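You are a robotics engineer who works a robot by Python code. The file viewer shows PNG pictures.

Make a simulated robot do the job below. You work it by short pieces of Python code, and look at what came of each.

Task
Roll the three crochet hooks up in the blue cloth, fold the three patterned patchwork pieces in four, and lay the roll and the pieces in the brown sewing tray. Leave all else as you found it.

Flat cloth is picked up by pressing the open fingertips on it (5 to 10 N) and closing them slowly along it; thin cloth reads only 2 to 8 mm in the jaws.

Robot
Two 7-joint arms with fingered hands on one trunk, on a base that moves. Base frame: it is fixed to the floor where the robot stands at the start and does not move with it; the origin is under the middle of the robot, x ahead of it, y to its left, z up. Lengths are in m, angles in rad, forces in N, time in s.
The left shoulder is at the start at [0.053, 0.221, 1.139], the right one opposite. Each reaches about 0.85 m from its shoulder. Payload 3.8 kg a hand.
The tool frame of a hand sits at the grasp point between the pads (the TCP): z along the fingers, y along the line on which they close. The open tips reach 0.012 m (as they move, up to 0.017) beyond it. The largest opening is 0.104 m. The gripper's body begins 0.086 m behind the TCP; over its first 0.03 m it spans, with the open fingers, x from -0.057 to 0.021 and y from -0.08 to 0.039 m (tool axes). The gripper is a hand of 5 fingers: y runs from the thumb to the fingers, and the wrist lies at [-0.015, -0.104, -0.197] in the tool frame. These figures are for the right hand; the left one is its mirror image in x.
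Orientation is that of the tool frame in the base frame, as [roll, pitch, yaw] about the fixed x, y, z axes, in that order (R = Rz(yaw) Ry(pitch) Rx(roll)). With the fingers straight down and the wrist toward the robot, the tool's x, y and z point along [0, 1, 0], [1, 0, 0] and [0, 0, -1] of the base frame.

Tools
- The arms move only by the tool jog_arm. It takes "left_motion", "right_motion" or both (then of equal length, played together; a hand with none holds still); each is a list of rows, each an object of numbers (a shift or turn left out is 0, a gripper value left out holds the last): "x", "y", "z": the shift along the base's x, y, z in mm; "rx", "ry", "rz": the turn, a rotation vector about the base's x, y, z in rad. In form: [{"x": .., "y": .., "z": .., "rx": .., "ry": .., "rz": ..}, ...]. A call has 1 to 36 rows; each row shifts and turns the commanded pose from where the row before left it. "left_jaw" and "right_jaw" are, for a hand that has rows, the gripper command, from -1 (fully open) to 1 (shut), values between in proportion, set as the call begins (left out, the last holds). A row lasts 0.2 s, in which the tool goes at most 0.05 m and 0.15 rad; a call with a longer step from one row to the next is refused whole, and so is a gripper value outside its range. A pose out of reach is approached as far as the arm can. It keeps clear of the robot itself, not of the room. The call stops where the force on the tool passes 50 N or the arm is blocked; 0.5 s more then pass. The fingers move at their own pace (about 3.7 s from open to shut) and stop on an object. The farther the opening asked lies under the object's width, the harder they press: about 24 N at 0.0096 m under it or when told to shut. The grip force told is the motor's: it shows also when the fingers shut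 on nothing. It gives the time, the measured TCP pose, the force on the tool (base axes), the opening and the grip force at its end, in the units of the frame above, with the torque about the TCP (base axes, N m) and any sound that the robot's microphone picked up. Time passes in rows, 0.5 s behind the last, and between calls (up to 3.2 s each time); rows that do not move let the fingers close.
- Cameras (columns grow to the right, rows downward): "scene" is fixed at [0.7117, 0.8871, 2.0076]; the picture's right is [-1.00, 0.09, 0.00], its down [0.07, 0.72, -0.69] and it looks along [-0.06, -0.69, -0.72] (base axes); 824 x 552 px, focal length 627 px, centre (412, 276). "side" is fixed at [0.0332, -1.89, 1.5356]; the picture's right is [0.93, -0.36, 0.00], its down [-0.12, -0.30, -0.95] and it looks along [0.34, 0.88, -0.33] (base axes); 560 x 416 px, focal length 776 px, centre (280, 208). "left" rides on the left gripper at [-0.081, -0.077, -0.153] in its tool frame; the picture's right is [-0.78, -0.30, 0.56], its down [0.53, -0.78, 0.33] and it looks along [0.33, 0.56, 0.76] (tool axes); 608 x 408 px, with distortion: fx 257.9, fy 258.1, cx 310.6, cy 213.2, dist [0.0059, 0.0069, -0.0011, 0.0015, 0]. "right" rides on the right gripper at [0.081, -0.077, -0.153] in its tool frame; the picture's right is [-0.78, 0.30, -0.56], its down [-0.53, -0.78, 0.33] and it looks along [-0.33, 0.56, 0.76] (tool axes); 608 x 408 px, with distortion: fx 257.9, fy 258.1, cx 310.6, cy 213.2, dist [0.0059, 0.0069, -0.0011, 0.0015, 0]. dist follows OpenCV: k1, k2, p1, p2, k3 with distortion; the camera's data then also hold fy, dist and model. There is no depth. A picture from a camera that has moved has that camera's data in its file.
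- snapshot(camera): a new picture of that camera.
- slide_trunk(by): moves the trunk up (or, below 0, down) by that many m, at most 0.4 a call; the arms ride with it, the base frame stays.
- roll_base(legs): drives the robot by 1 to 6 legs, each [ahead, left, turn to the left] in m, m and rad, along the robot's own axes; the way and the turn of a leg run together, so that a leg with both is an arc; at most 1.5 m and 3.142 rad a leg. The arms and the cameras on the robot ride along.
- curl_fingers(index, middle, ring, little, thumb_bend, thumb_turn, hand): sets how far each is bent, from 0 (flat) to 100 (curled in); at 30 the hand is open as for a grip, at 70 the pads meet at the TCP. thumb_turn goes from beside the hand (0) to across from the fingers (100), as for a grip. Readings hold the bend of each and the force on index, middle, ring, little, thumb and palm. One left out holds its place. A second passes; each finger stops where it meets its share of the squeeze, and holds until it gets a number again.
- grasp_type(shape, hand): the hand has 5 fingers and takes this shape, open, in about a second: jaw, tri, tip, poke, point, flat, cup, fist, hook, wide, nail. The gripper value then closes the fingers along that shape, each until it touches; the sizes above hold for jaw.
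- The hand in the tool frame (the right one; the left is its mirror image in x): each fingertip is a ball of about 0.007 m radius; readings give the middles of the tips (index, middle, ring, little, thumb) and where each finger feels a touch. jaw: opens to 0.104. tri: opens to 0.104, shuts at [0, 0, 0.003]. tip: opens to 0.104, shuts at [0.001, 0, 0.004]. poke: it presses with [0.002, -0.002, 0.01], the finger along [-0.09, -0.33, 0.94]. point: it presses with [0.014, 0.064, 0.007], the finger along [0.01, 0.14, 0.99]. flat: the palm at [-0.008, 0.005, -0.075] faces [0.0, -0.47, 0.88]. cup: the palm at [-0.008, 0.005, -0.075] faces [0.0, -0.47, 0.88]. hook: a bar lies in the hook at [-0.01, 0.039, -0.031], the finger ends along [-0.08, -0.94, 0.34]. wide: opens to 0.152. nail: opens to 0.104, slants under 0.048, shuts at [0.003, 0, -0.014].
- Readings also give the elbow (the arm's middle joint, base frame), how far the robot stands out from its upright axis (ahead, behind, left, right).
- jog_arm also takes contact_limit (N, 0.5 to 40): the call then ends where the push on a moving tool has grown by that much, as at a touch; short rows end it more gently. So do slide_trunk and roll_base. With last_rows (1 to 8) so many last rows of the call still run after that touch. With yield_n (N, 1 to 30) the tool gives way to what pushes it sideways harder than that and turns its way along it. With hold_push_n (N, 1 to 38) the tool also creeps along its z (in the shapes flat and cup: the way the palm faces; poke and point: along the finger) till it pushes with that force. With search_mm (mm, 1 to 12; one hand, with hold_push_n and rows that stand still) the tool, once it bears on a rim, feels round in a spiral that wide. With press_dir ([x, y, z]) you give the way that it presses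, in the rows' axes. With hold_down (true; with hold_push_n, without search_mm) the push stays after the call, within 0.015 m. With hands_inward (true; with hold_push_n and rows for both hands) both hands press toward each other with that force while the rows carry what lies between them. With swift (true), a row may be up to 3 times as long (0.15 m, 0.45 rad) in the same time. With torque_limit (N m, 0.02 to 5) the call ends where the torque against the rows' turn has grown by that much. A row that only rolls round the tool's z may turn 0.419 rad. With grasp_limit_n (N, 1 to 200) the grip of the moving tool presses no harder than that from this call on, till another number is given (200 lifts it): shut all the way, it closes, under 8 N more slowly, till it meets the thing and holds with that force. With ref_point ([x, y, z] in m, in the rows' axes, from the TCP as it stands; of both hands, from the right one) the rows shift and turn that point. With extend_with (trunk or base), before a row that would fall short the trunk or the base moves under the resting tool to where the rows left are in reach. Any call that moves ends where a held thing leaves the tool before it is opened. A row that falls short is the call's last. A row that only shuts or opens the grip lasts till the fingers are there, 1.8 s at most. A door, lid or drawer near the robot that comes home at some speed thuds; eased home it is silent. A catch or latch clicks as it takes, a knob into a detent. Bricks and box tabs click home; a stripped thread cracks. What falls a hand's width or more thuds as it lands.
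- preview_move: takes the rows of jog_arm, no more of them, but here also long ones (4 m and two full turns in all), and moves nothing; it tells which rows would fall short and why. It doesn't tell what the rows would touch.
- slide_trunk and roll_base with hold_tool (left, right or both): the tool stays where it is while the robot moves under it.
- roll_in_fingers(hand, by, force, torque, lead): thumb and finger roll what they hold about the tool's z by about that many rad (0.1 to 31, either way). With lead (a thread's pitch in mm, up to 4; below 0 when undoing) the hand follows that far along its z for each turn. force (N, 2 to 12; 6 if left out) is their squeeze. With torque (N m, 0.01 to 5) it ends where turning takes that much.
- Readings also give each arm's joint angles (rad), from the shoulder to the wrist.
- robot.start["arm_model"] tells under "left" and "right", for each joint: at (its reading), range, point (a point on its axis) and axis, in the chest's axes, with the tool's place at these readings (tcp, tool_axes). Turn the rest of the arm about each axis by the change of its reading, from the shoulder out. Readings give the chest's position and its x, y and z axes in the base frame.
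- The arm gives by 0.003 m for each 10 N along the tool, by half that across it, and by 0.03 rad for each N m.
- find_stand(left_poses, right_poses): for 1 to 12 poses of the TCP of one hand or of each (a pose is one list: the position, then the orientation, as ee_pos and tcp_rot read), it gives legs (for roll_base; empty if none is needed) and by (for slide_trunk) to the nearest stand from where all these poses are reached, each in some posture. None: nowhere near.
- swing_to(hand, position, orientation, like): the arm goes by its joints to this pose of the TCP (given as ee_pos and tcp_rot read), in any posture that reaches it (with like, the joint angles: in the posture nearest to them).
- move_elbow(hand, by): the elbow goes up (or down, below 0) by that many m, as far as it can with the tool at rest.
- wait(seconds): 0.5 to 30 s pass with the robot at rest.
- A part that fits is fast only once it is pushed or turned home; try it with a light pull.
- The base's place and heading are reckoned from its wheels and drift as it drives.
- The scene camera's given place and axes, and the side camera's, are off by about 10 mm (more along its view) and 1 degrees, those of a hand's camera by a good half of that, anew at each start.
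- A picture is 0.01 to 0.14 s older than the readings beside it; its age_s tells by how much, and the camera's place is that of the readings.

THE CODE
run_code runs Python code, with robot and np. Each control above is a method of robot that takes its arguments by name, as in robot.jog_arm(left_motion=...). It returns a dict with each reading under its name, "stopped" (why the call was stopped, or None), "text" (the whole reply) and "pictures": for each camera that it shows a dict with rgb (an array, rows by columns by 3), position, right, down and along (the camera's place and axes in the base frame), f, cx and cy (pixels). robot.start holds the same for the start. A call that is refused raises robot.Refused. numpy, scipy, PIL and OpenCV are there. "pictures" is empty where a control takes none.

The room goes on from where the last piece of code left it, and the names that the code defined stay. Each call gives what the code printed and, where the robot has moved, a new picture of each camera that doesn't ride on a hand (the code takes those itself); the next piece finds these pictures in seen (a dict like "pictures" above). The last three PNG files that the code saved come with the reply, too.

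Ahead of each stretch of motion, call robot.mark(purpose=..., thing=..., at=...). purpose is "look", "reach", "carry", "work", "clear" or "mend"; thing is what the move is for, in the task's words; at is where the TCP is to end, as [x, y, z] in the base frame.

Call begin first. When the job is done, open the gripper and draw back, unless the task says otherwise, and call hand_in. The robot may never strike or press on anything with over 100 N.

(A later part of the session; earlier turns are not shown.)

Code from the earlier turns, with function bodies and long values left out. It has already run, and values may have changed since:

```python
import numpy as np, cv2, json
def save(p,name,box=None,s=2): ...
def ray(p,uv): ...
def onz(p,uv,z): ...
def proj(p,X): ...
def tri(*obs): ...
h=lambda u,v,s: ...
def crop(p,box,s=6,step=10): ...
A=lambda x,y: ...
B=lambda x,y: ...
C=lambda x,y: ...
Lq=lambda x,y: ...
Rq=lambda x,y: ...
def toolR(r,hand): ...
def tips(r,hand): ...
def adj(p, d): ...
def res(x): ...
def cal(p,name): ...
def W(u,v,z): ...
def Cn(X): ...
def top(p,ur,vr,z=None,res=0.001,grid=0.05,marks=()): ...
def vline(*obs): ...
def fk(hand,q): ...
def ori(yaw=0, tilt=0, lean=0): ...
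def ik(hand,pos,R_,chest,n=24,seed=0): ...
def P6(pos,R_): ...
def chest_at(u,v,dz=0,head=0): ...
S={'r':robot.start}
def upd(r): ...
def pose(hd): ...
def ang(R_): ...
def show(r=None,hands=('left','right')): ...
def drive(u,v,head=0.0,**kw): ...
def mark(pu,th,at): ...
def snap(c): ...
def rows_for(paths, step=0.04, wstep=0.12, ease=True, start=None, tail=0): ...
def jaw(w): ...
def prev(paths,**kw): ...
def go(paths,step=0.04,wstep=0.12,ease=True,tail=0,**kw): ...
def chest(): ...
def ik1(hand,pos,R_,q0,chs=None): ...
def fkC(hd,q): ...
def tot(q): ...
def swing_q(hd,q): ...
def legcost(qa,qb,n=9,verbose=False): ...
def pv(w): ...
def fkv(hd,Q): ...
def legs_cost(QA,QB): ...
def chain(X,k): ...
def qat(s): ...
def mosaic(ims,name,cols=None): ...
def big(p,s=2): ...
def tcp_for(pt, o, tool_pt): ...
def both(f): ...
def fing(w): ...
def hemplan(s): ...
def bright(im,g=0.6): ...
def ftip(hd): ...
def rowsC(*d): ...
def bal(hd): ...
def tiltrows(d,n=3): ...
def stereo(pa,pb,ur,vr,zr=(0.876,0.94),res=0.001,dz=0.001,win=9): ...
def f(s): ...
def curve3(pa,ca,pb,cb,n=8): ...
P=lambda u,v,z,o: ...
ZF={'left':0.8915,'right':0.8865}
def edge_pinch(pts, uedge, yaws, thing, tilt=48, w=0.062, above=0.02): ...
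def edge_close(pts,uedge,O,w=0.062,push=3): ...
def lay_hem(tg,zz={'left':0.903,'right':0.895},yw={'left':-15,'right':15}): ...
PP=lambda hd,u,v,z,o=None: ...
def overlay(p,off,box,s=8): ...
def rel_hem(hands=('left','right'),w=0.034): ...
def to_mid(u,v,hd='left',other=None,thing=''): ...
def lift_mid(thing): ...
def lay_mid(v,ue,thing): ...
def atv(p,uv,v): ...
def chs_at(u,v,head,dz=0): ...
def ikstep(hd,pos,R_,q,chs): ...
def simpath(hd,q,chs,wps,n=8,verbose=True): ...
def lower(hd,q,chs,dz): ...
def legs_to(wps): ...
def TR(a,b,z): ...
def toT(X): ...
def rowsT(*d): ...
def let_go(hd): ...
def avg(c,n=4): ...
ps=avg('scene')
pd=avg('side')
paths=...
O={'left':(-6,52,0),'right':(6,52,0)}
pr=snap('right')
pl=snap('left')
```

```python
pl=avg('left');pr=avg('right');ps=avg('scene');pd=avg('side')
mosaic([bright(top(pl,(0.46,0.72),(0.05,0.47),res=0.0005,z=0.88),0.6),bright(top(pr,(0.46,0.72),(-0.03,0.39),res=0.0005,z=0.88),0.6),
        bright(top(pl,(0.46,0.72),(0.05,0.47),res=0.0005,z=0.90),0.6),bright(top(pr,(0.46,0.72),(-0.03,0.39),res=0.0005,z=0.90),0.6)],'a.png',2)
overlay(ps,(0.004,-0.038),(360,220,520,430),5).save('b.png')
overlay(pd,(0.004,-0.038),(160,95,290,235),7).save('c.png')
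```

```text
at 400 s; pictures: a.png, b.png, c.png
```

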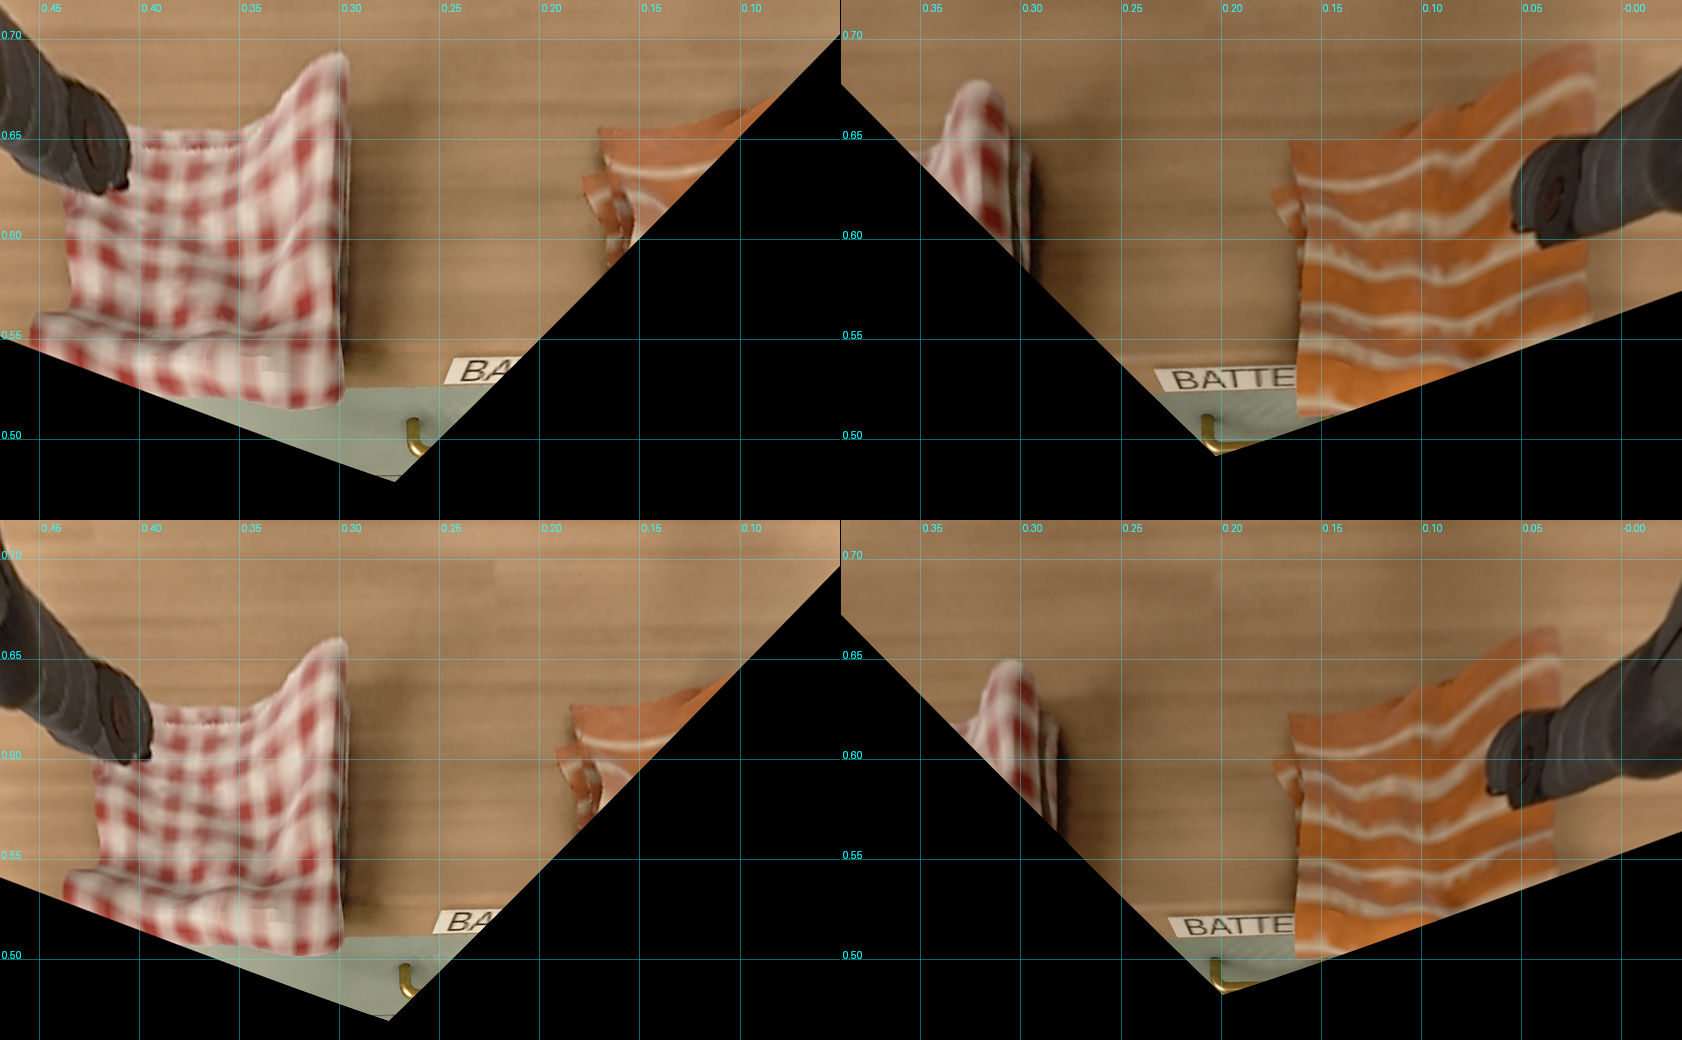

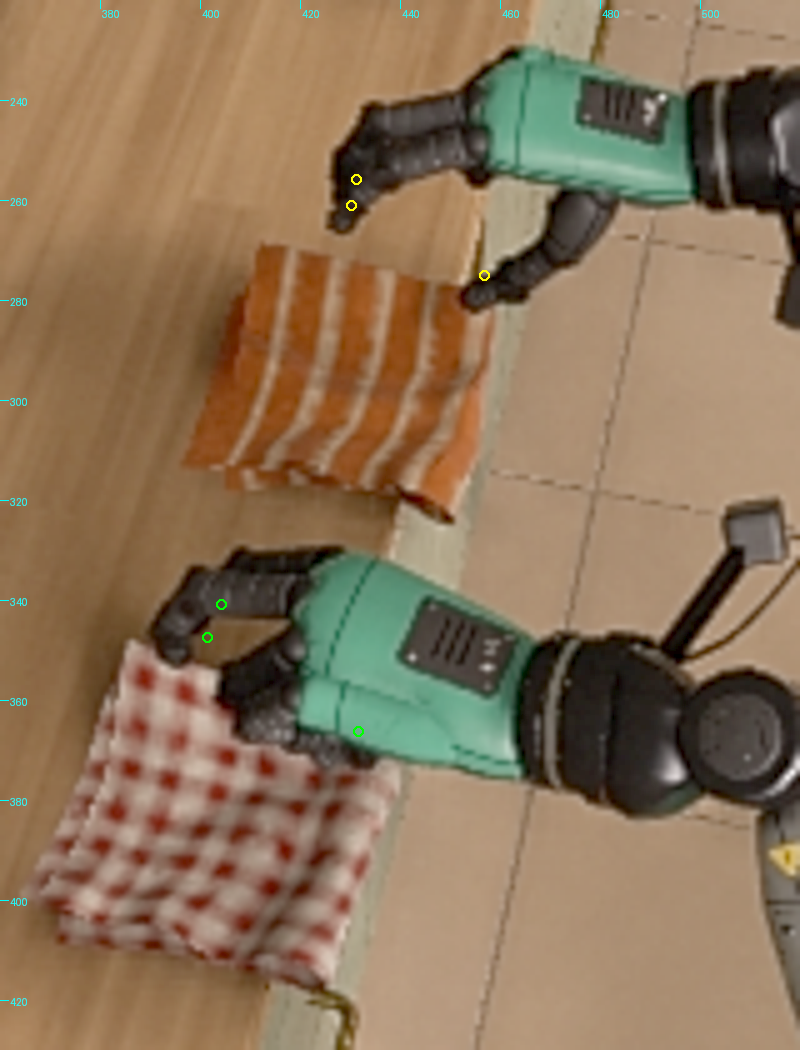

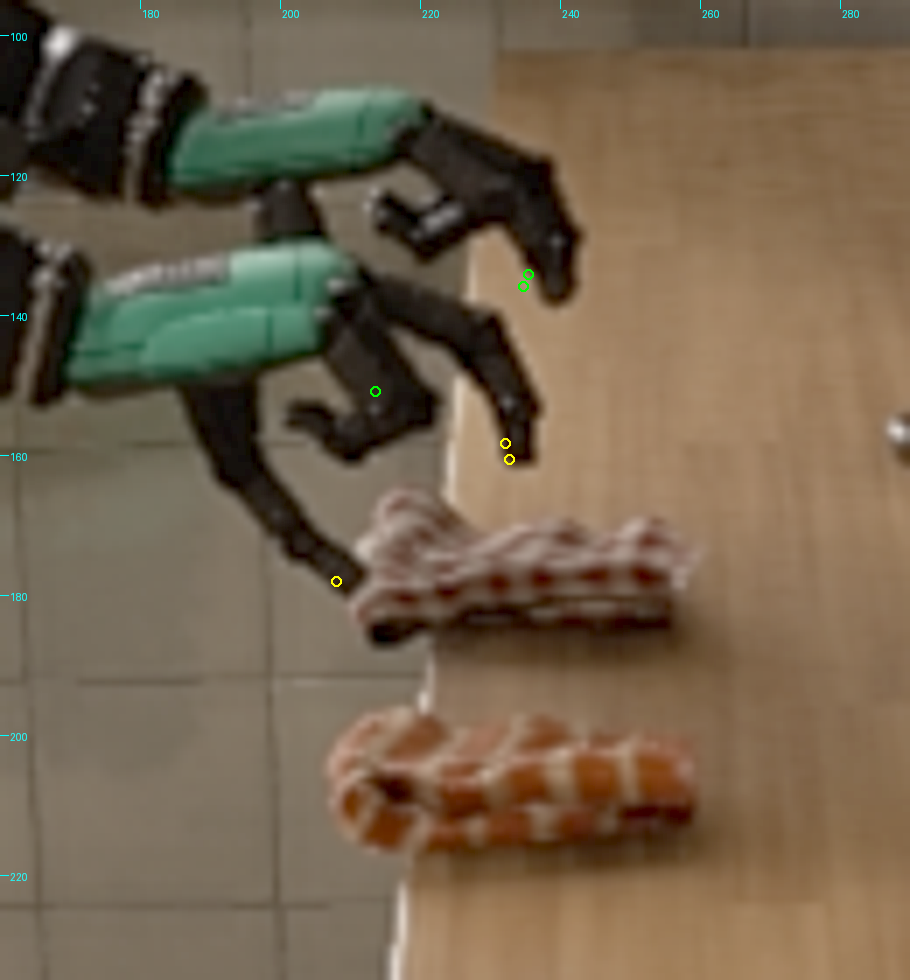

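```python
O={'left':(-3,52,0),'right':(3,52,0)}
VV={'left':0.366,'right':0.096}
paths={hd:[PP(hd,0.535,VV[hd],0.975,(O[hd][0],47,0)),PP(hd,0.524,VV[hd],0.94),PP(hd,0.532,VV[hd],0.923),PP(hd,0.543,VV[hd],0.912),PP(hd,0.544,VV[hd],ZF[hd]+0.008)] for hd in O}
r=prev(paths,step=0.02)
if 'every row' in r['text']:
    mark('reach','red and orange patchwork pieces',paths['left'][-1][0])
    go(paths,step=0.02);show();print(ftip('left'),ftip('right'))
    pl=avg('left');pr=avg('right');pd=avg('side')
    mosaic([bright(big(pl,1.5),0.6),bright(big(pr,1.5),0.6)],'a.png',2)
    overlay(pd,(0.013,-0.025),(160,140,290,250),8).save('c.png')
```

```text
10 rows: every row is in reach
left fingertips at the last pose, as now bent (base frame): [[0.629, 0.165, 0.899], [0.636, 0.181, 0.899], [0.573, 0.224, 0.9], [0.572, 0.237, 0.904], [0.588, 0.191, 0.839]]
right fingertips at the last pose, as now bent (base frame): [[0.549, -0.074, 0.895], [0.544, -0.092, 0.895], [0.467, -0.087, 0.896], [0.459, -0.096, 0.899], [0.5, -0.07, 0.834]]
t 402.4 stopped: None base [0.049 0.234] 0.008
  left [0.5182, 0.3669, 0.8712] yaw/tilt/lean [-2.9 51.9  0.3] F [ 0.4  0.3 -0.2] open 0.0621 grip 0.1 ff [0.1, 0.0, 0.0, 0.0, 0.0, 0.0] elb [0.09 0.64 0.94] q [ 0.    0.76 -0.71  2.22 -1.09 -0.86  1.54]
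  right [0.5175, 0.0939, 0.867] yaw/tilt/lean [ 3.  51.9  0.2] F [-0.2  0.5 -0.3] open 0.0621 grip 0.1 ff [0.0, 0.0, 0.0, 0.0, 0.0, 0.1] elb [ 0.13 -0.21  0.97] q [ 0.2   0.94 -0.93  2.22 -1.05 -1.01  1.71]
[0.545 0.365 0.898] [0.544 0.096 0.895]
at 403 s; pictures: scene, side, a.png, c.png
```

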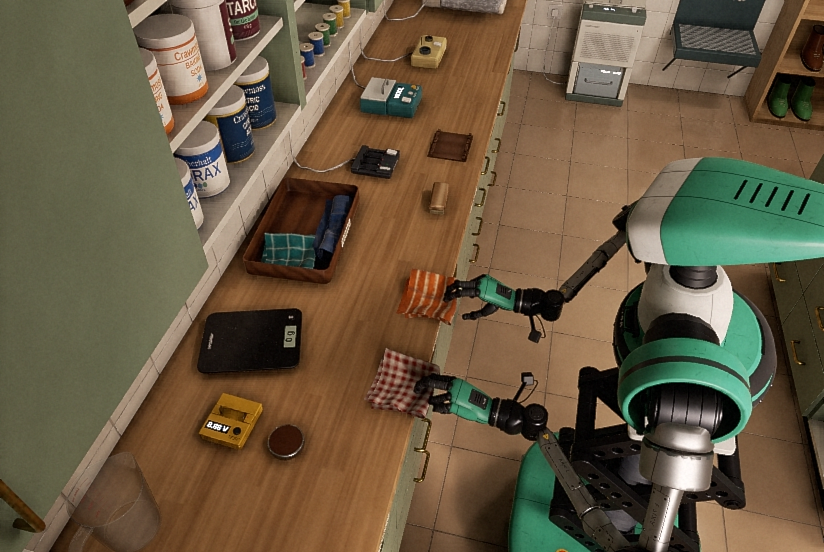

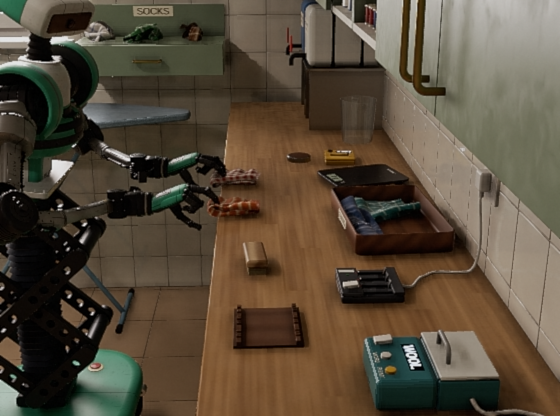

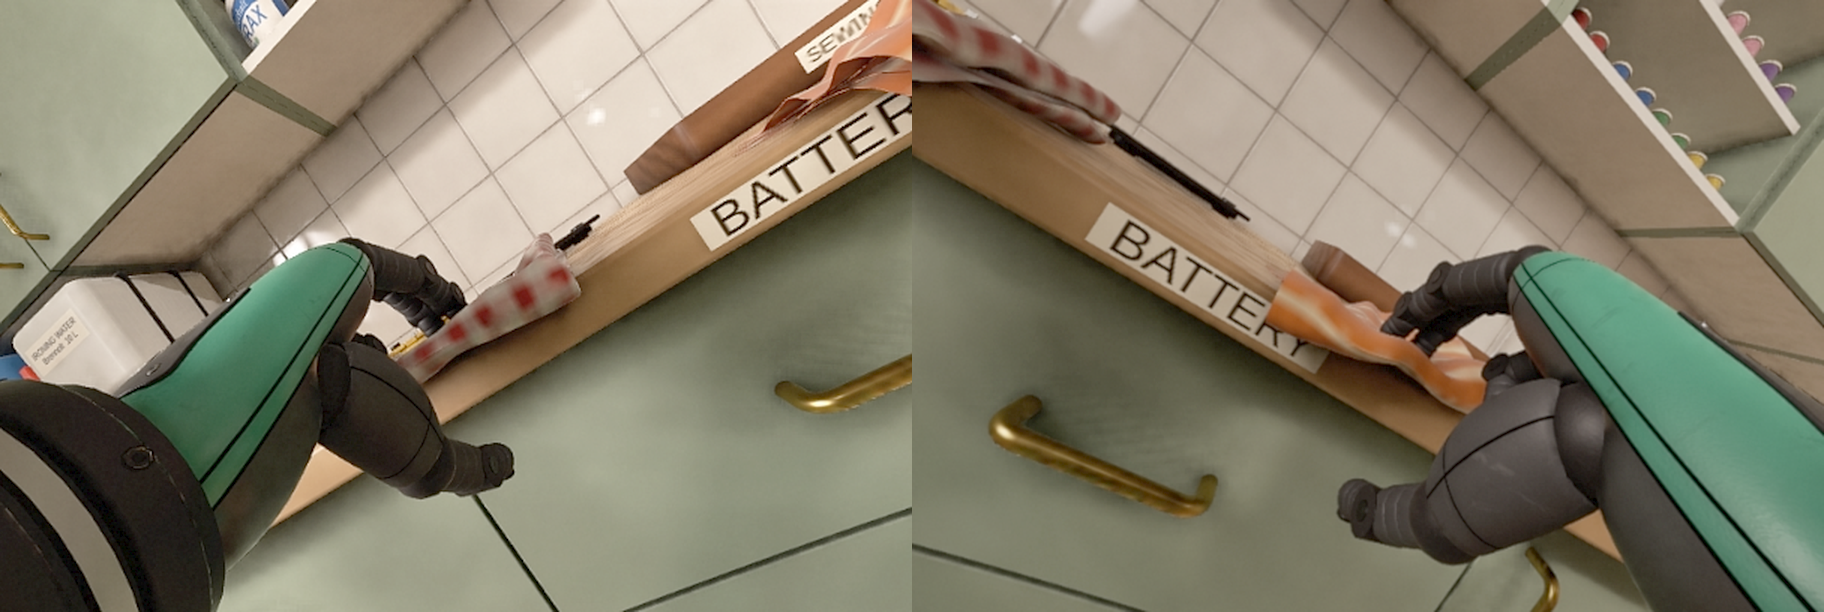

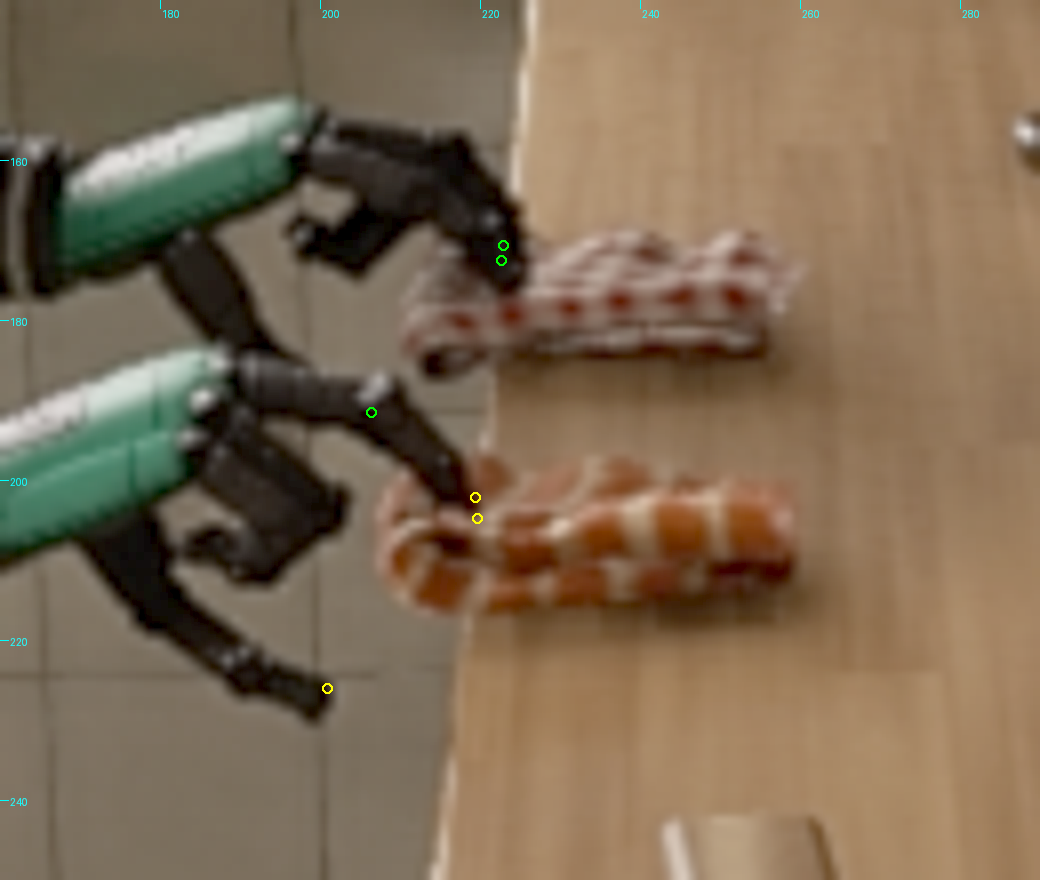

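```python
mm={}
for hd in O:
    y=Cn(pose(hd)[1][:,1]);d=[y*(32/11) for i in range(11)]
    d[0]=d[0]+([0,0,0] if hd=='left' else [2,0,0])
    d[6]=d[6]+[-1,0,1];d[8]=d[8]+[0,0,1]
    mm[hd+'_motion']=rowsC(*d,(0,0,0));mm[hd+'_jaw']=1
mark('reach','red and orange patchwork pieces',(0.537,0.366,0.898))
upd(robot.jog_arm(**mm,grasp_limit_n=15));show()
for hd in O: print(hd,np.array(S['r'][hd+'_fingertips'])[[0,1,4]].tolist(),ftip(hd))
pl=avg('left');pr=avg('right');pd=avg('side')
mosaic([bright(crop(pl,(200,120,440,300),4,20),0.55),bright(crop(pr,(190,120,430,300),4,20),0.55)],'a.png',2)
overlay(pd,(0.013,-0.025),(160,140,290,250),8).save('c.png')
```

```text
t 406.1 stopped: None base [0.049 0.234] 0.008
  left [0.5371, 0.3655, 0.8994] yaw/tilt/lean [-2.9 52.   0.3] F [-1.   0.9  2.4] open 0.0 grip 14.7 ff [0.0, 0.0, 0.1, 0.1, 2.4, 0.0] elb [0.1  0.64 0.93] q [ 0.08  0.74 -0.69  2.24 -0.95 -0.86  1.43]
  right [0.5375, 0.0948, 0.8949] yaw/tilt/lean [ 2.9 51.9  0.2] F [0.  0.5 0. ] open 0.0 grip 15.0 ff [0.0, 0.0, 0.1, 0.0, 0.1, 0.1] elb [ 0.14 -0.2   0.97] q [ 0.26  0.93 -0.88  2.24 -0.93 -0.99  1.62]
left [[-0.0106, -0.0004, 0.0021], [0.0055, 0.0036, 0.0036], [0.0011, -0.0098, 0.0043]] [0.54  0.363 0.899]
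right [[0.0098, 0.0038, 0.0052], [-0.01, 0.0036, 0.0057], [-0.0008, -0.0088, 0.0031]] [0.544 0.095 0.894]
at 406 s; pictures: scene, side, a.png, c.png
```

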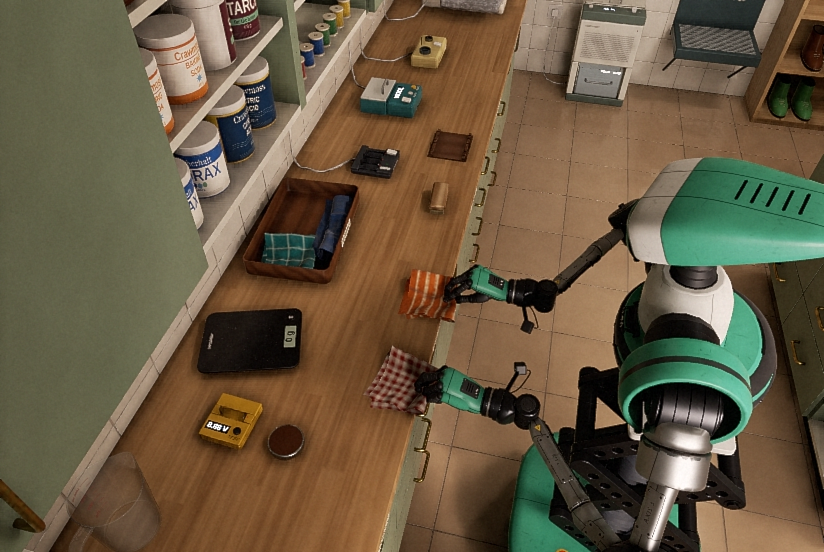

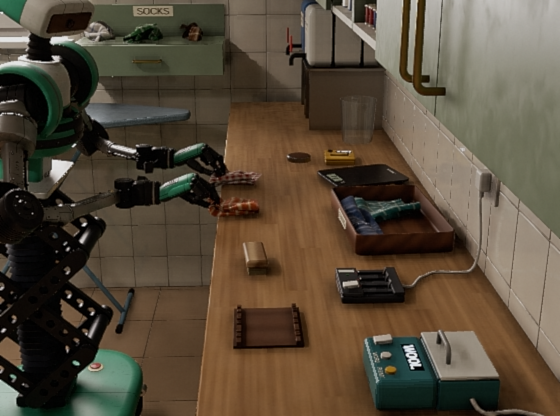

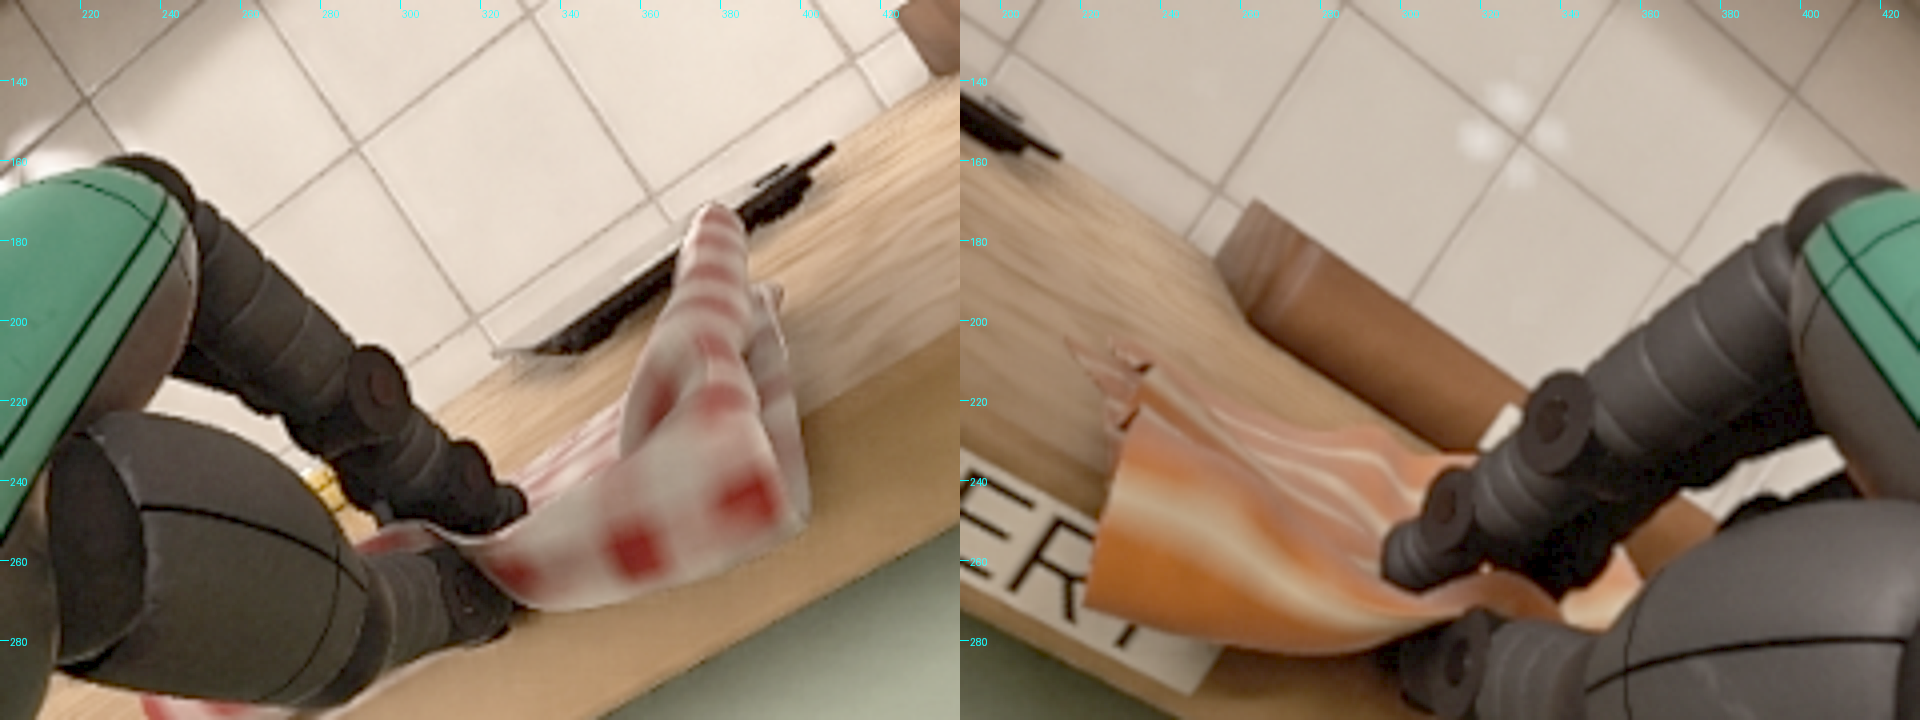

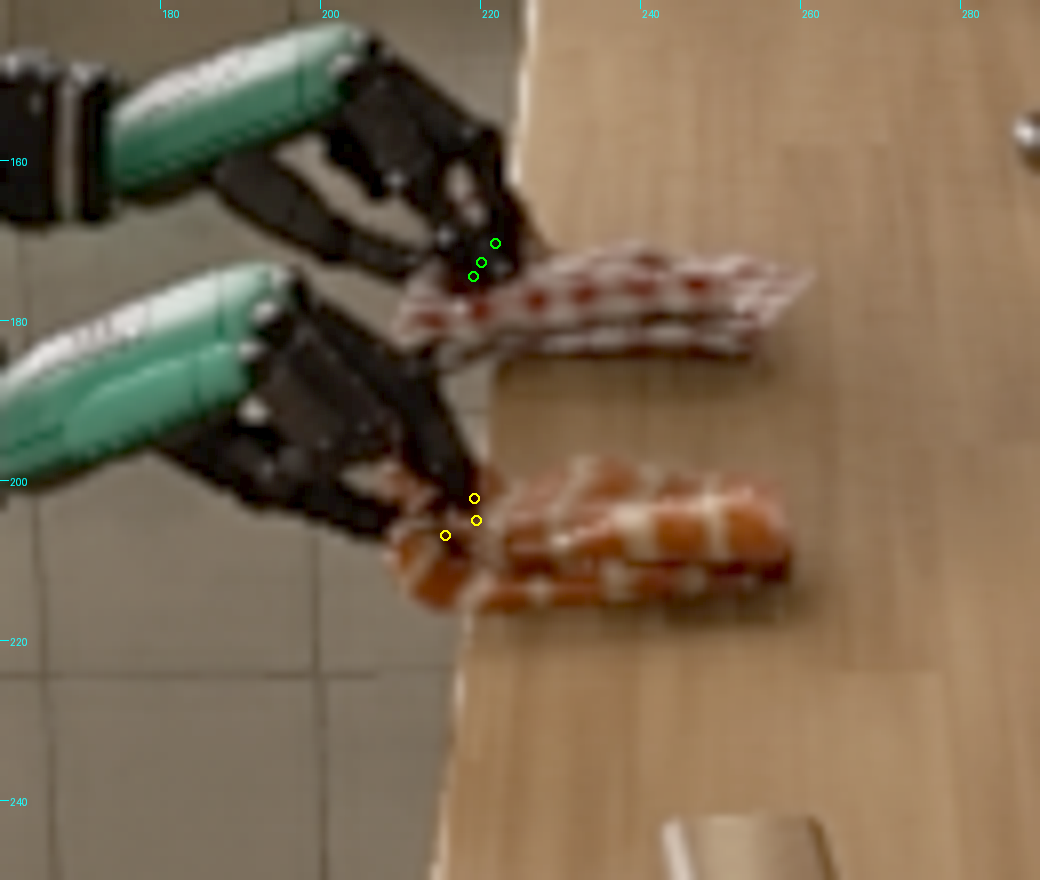

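```python
paths={'left':[((0.536,0.366,0.912),(-3,51,0)),((0.565,0.366,0.965),(-3,42,0)),((0.61,0.366,1.055),(-3,24,0))],
       'right':[((0.537,0.095,0.908),(3,51,0)),((0.565,0.095,0.961),(3,42,0)),((0.61,0.095,1.05),(3,24,0))]}
r=prev(paths,step=0.016,wstep=0.06)
if 'every row' in r['text']:
    mark('carry','red and orange patchwork pieces',paths['left'][-1][0])
    go(paths,step=0.016,wstep=0.06);show()
    pl=avg('left');pr=avg('right');pd=avg('side');ps=avg('scene')
    mosaic([bright(big(pl,1.5),0.6),bright(big(pr,1.5),0.6)],'a.png',2)
    bright(crop(pd,(180,90,330,230),7,20),0.6).save('c.png')
    bright(crop(ps,(340,220,500,430),5,20),0.6).save('b.png')
```

```text
13 rows: every row is in reach
left fingertips at the last pose, as now bent (base frame): [[0.694, 0.144, 1.052], [0.702, 0.156, 1.053], [0.675, 0.188, 1.111], [0.677, 0.2, 1.116], [0.689, 0.157, 1.047]]
right fingertips at the last pose, as now bent (base frame): [[0.617, -0.096, 1.047], [0.612, -0.116, 1.046], [0.572, -0.12, 1.105], [0.566, -0.131, 1.111], [0.603, -0.104, 1.042]]
t 409.6 stopped: None base [0.049 0.234] 0.008
  left [0.6107, 0.3654, 1.0535] yaw/tilt/lean [-3.1 23.9 -0.1] F [ 0.1  0.3 -0.3] open 0.0 grip 15.0 ff [0.0, 0.1, 0.0, 0.0, 0.0, 0.0] elb [0.28 0.6  0.99] q [ 0.88  0.58 -0.56  2.14  0.32 -1.52  0.71]
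  right [0.6115, 0.0949, 1.0499] yaw/tilt/lean [ 3.3 24.2 -0.2] F [-0.2  0.3 -0.3] open 0.0 grip 15.1 ff [0.0, 0.1, 0.1, 0.0, 0.1, 0.0] elb [ 0.28 -0.17  1.03] q [ 0.97  0.76 -0.69  2.16  0.42 -1.43  0.85]
at 411 s; pictures: scene, side, a.png, c.png, b.png
```

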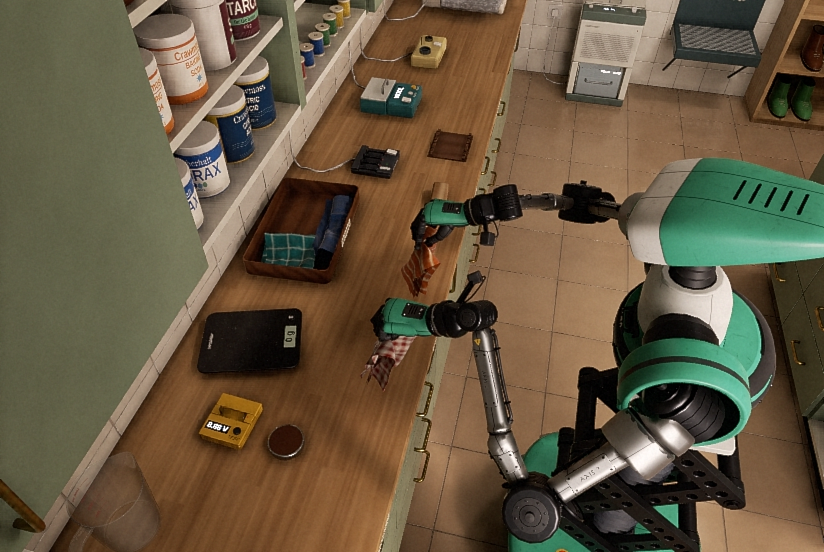

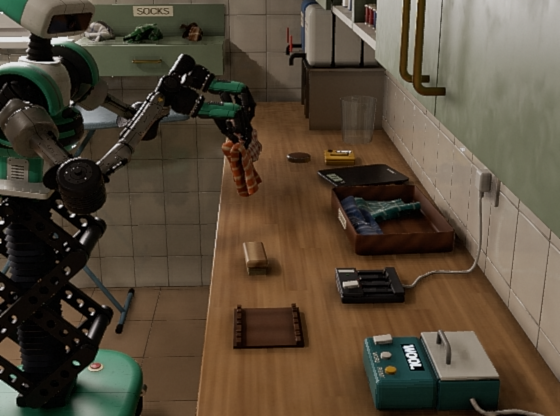

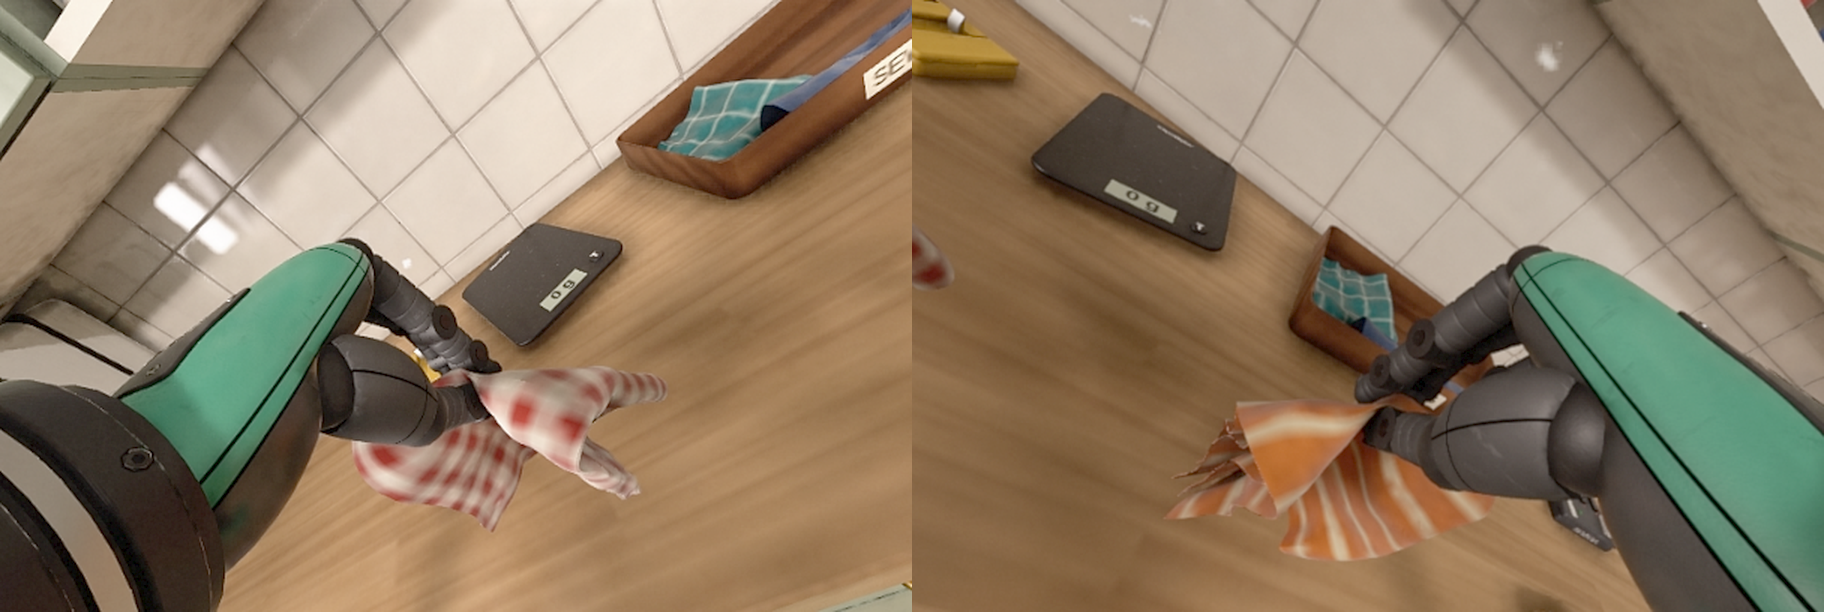

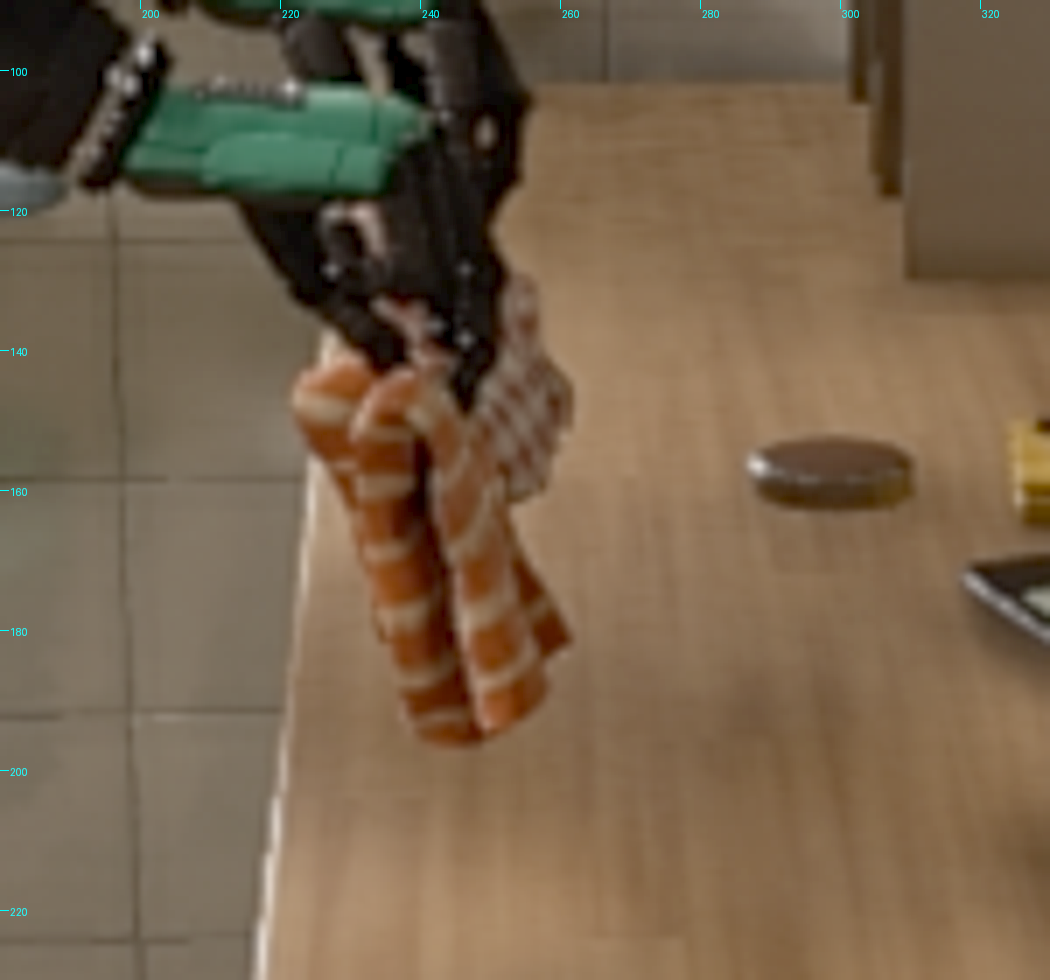

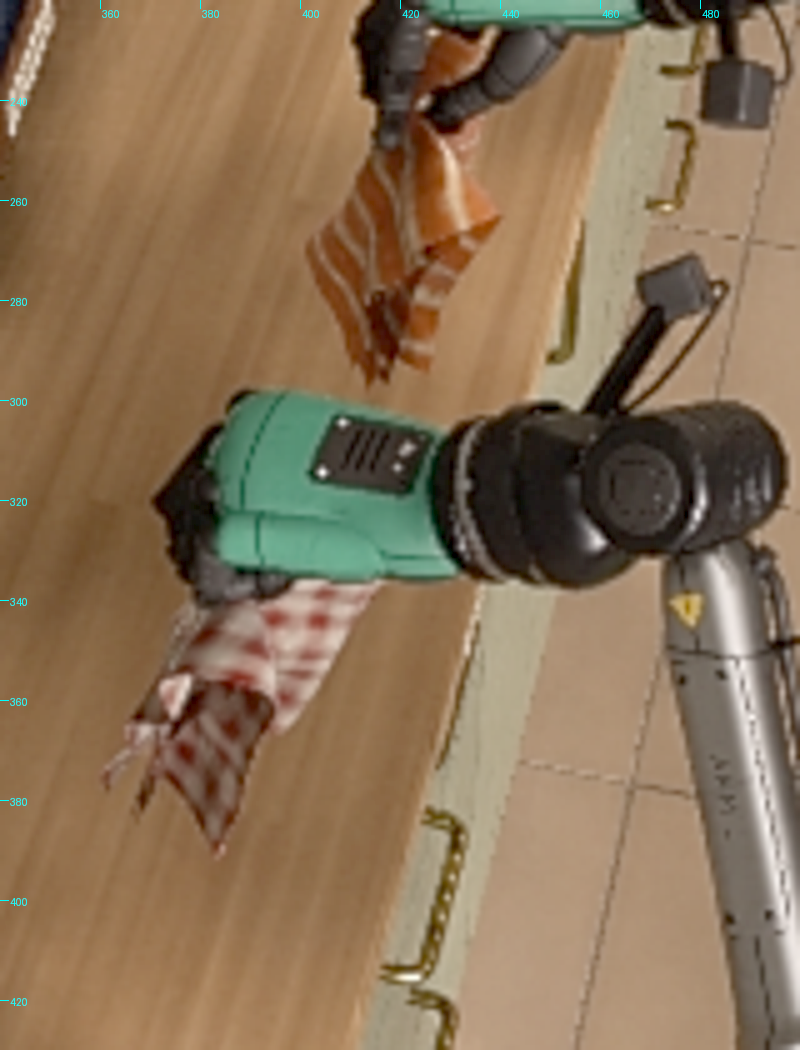

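```python
mark('carry','red and orange patchwork pieces',(0.77,0.11,1.055))
drive(0.209,-0.02,0.0);show()
pl=avg('left');pr=avg('right');pd=avg('side');ps=avg('scene')
mosaic([bright(big(pl,1.5),0.6),bright(big(pr,1.5),0.6)],'a.png',2)
rim=[TR(a,b,0) for a in (-0.11,0.11) for b in (-0.168,0.168)]
mosaic([bright(top(pl,(0.78,1.14),(-0.26,0.2),res=0.0006,z=0.935,marks=rim),0.55),bright(top(pr,(0.78,1.14),(-0.26,0.2),res=0.0006,z=0.935,marks=rim),0.55)],'b.png',2)
```

```text
t 413.0 stopped: None base [ 0.207 -0.018] -0.003
  left [0.7718, 0.1088, 1.054] yaw/tilt/lean [-3.3 23.9 -0.1] F [ 0.3  0.2 -0.2] open 0.0 grip 14.9 ff [0.0, 0.1, 0.0, 0.1, 0.1, 0.1] elb [0.44 0.35 0.99] q [ 0.88  0.58 -0.56  2.14  0.32 -1.52  0.71]
  right [0.7712, -0.1623, 1.0487] yaw/tilt/lean [ 3.  24.3 -0.2] F [-0.2  0.5 -0.2] open 0.0 grip 15.0 ff [0.0, 0.0, 0.0, 0.0, 0.0, 0.0] elb [ 0.44 -0.43  1.03] q [ 0.97  0.76 -0.69  2.16  0.42 -1.43  0.85]
at 414 s; pictures: scene, side, a.png, b.png
```

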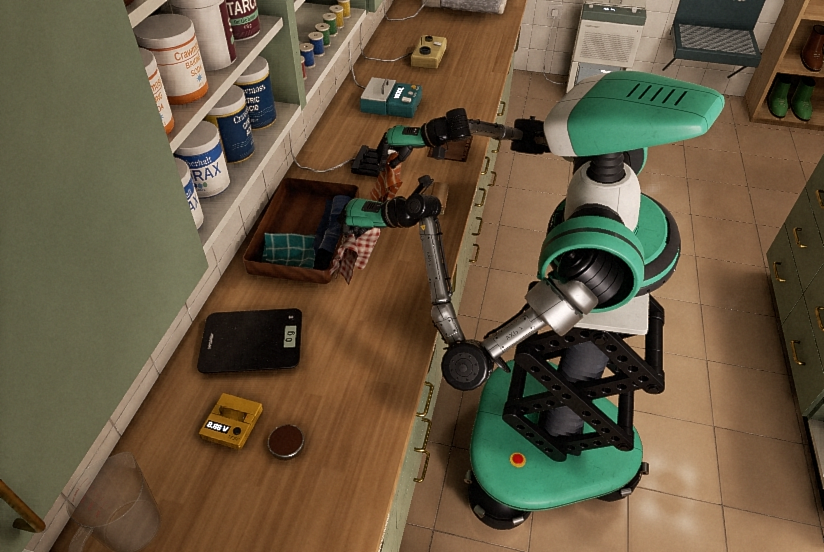

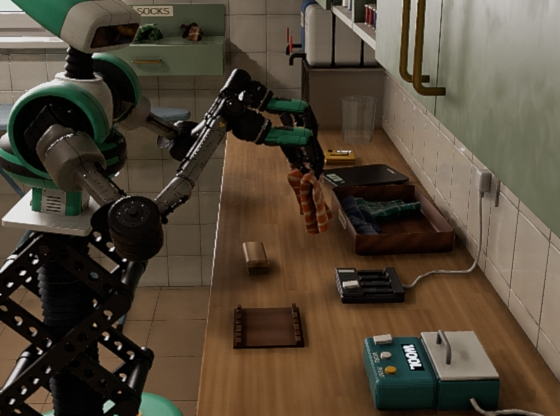

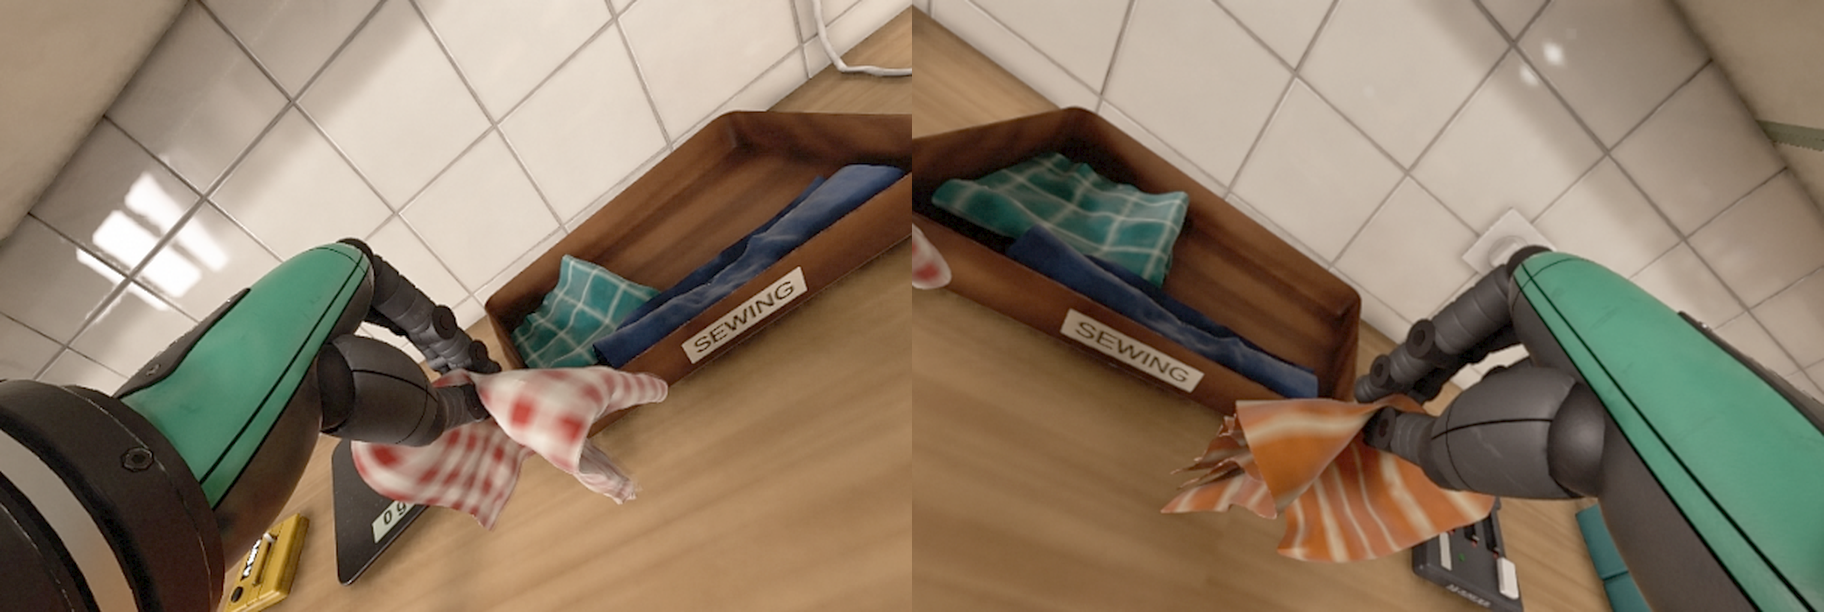

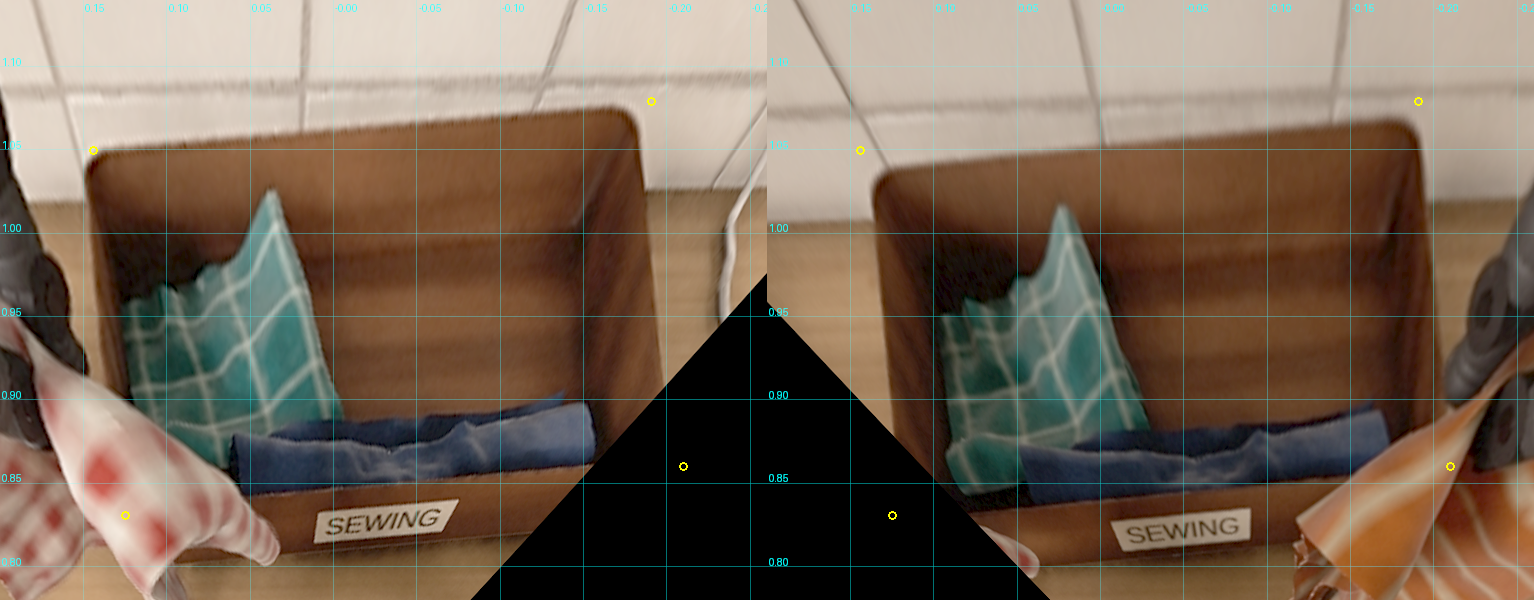

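```python
TC=[0.952,-0.032];TY=5.3
b=-0.086
path1=[((0.80,-0.152,1.072),(4,25,0)),(TR(-0.04,b,1.078),(5,28,0)),(TR(0.035,b,1.05),(5,32,0)),(TR(0.058,b,0.994),(5,34,0))]
path2=[(TR(0.03,b,0.982),(5,44,0)),(TR(-0.003,b,0.961),(5,46,0)),(TR(-0.024,b,0.94),(5,39,0)),(TR(-0.028,b,0.921),(5,27,0)),(TR(0.0,b,0.904),(5,23,0))]
r=prev({'right':path1+path2},step=0.03)
q=simpath('right',np.array(S['r']['right_joint angles']),chest(),[('p%d'%i,a[0],a[1]) for i,a in enumerate(path1+path2)])
```

```text
19 rows: every row is in reach
right fingertips at the last pose, as now bent (base frame): [[0.88, -0.407, 0.902], [0.875, -0.427, 0.901], [0.838, -0.433, 0.963], [0.832, -0.444, 0.967], [0.865, -0.415, 0.897]]
  r p0       err 0.000 elb [ 0.46 -0.41  1.04] maxv -0.41 q [ 1.06  0.68 -0.7   2.04  0.43 -1.41  0.79]
  r p1       err 0.000 elb [ 0.51 -0.34  1.06] maxv -0.34 q [ 1.24  0.43 -0.79  1.51  0.37 -1.15  0.67]
  r p2       err 0.000 elb [ 0.53 -0.3   1.07] maxv -0.30 q [ 1.3   0.28 -0.83  1.12  0.29 -0.86  0.63]
  r p3       err 0.000 elb [ 0.53 -0.28  1.06] maxv -0.28 q [ 1.26  0.21 -0.85  0.94  0.19 -0.66  0.69]
  r p4       err 0.000 elb [ 0.49 -0.31  1.01] maxv -0.29 q [ 1.05  0.3  -0.79  1.21 -0.16 -0.6   0.93]
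  r p5       err 0.000 elb [ 0.47 -0.32  0.98] maxv -0.31 q [ 0.9   0.36 -0.75  1.38 -0.29 -0.62  1.01]
  r p6       err 0.000 elb [ 0.46 -0.34  0.98] maxv -0.32 q [ 0.9   0.41 -0.79  1.45 -0.12 -0.73  0.92]
  r p7       err 0.000 elb [ 0.48 -0.33  1.  ] maxv -0.33 q [ 1.    0.4  -0.84  1.38  0.16 -0.87  0.77]
  r p8       err 0.000 elb [ 0.5  -0.31  1.02] maxv -0.31 q [ 1.1   0.3  -0.86  1.14  0.25 -0.82  0.68]
at 414 s; pictures: scene, side
```

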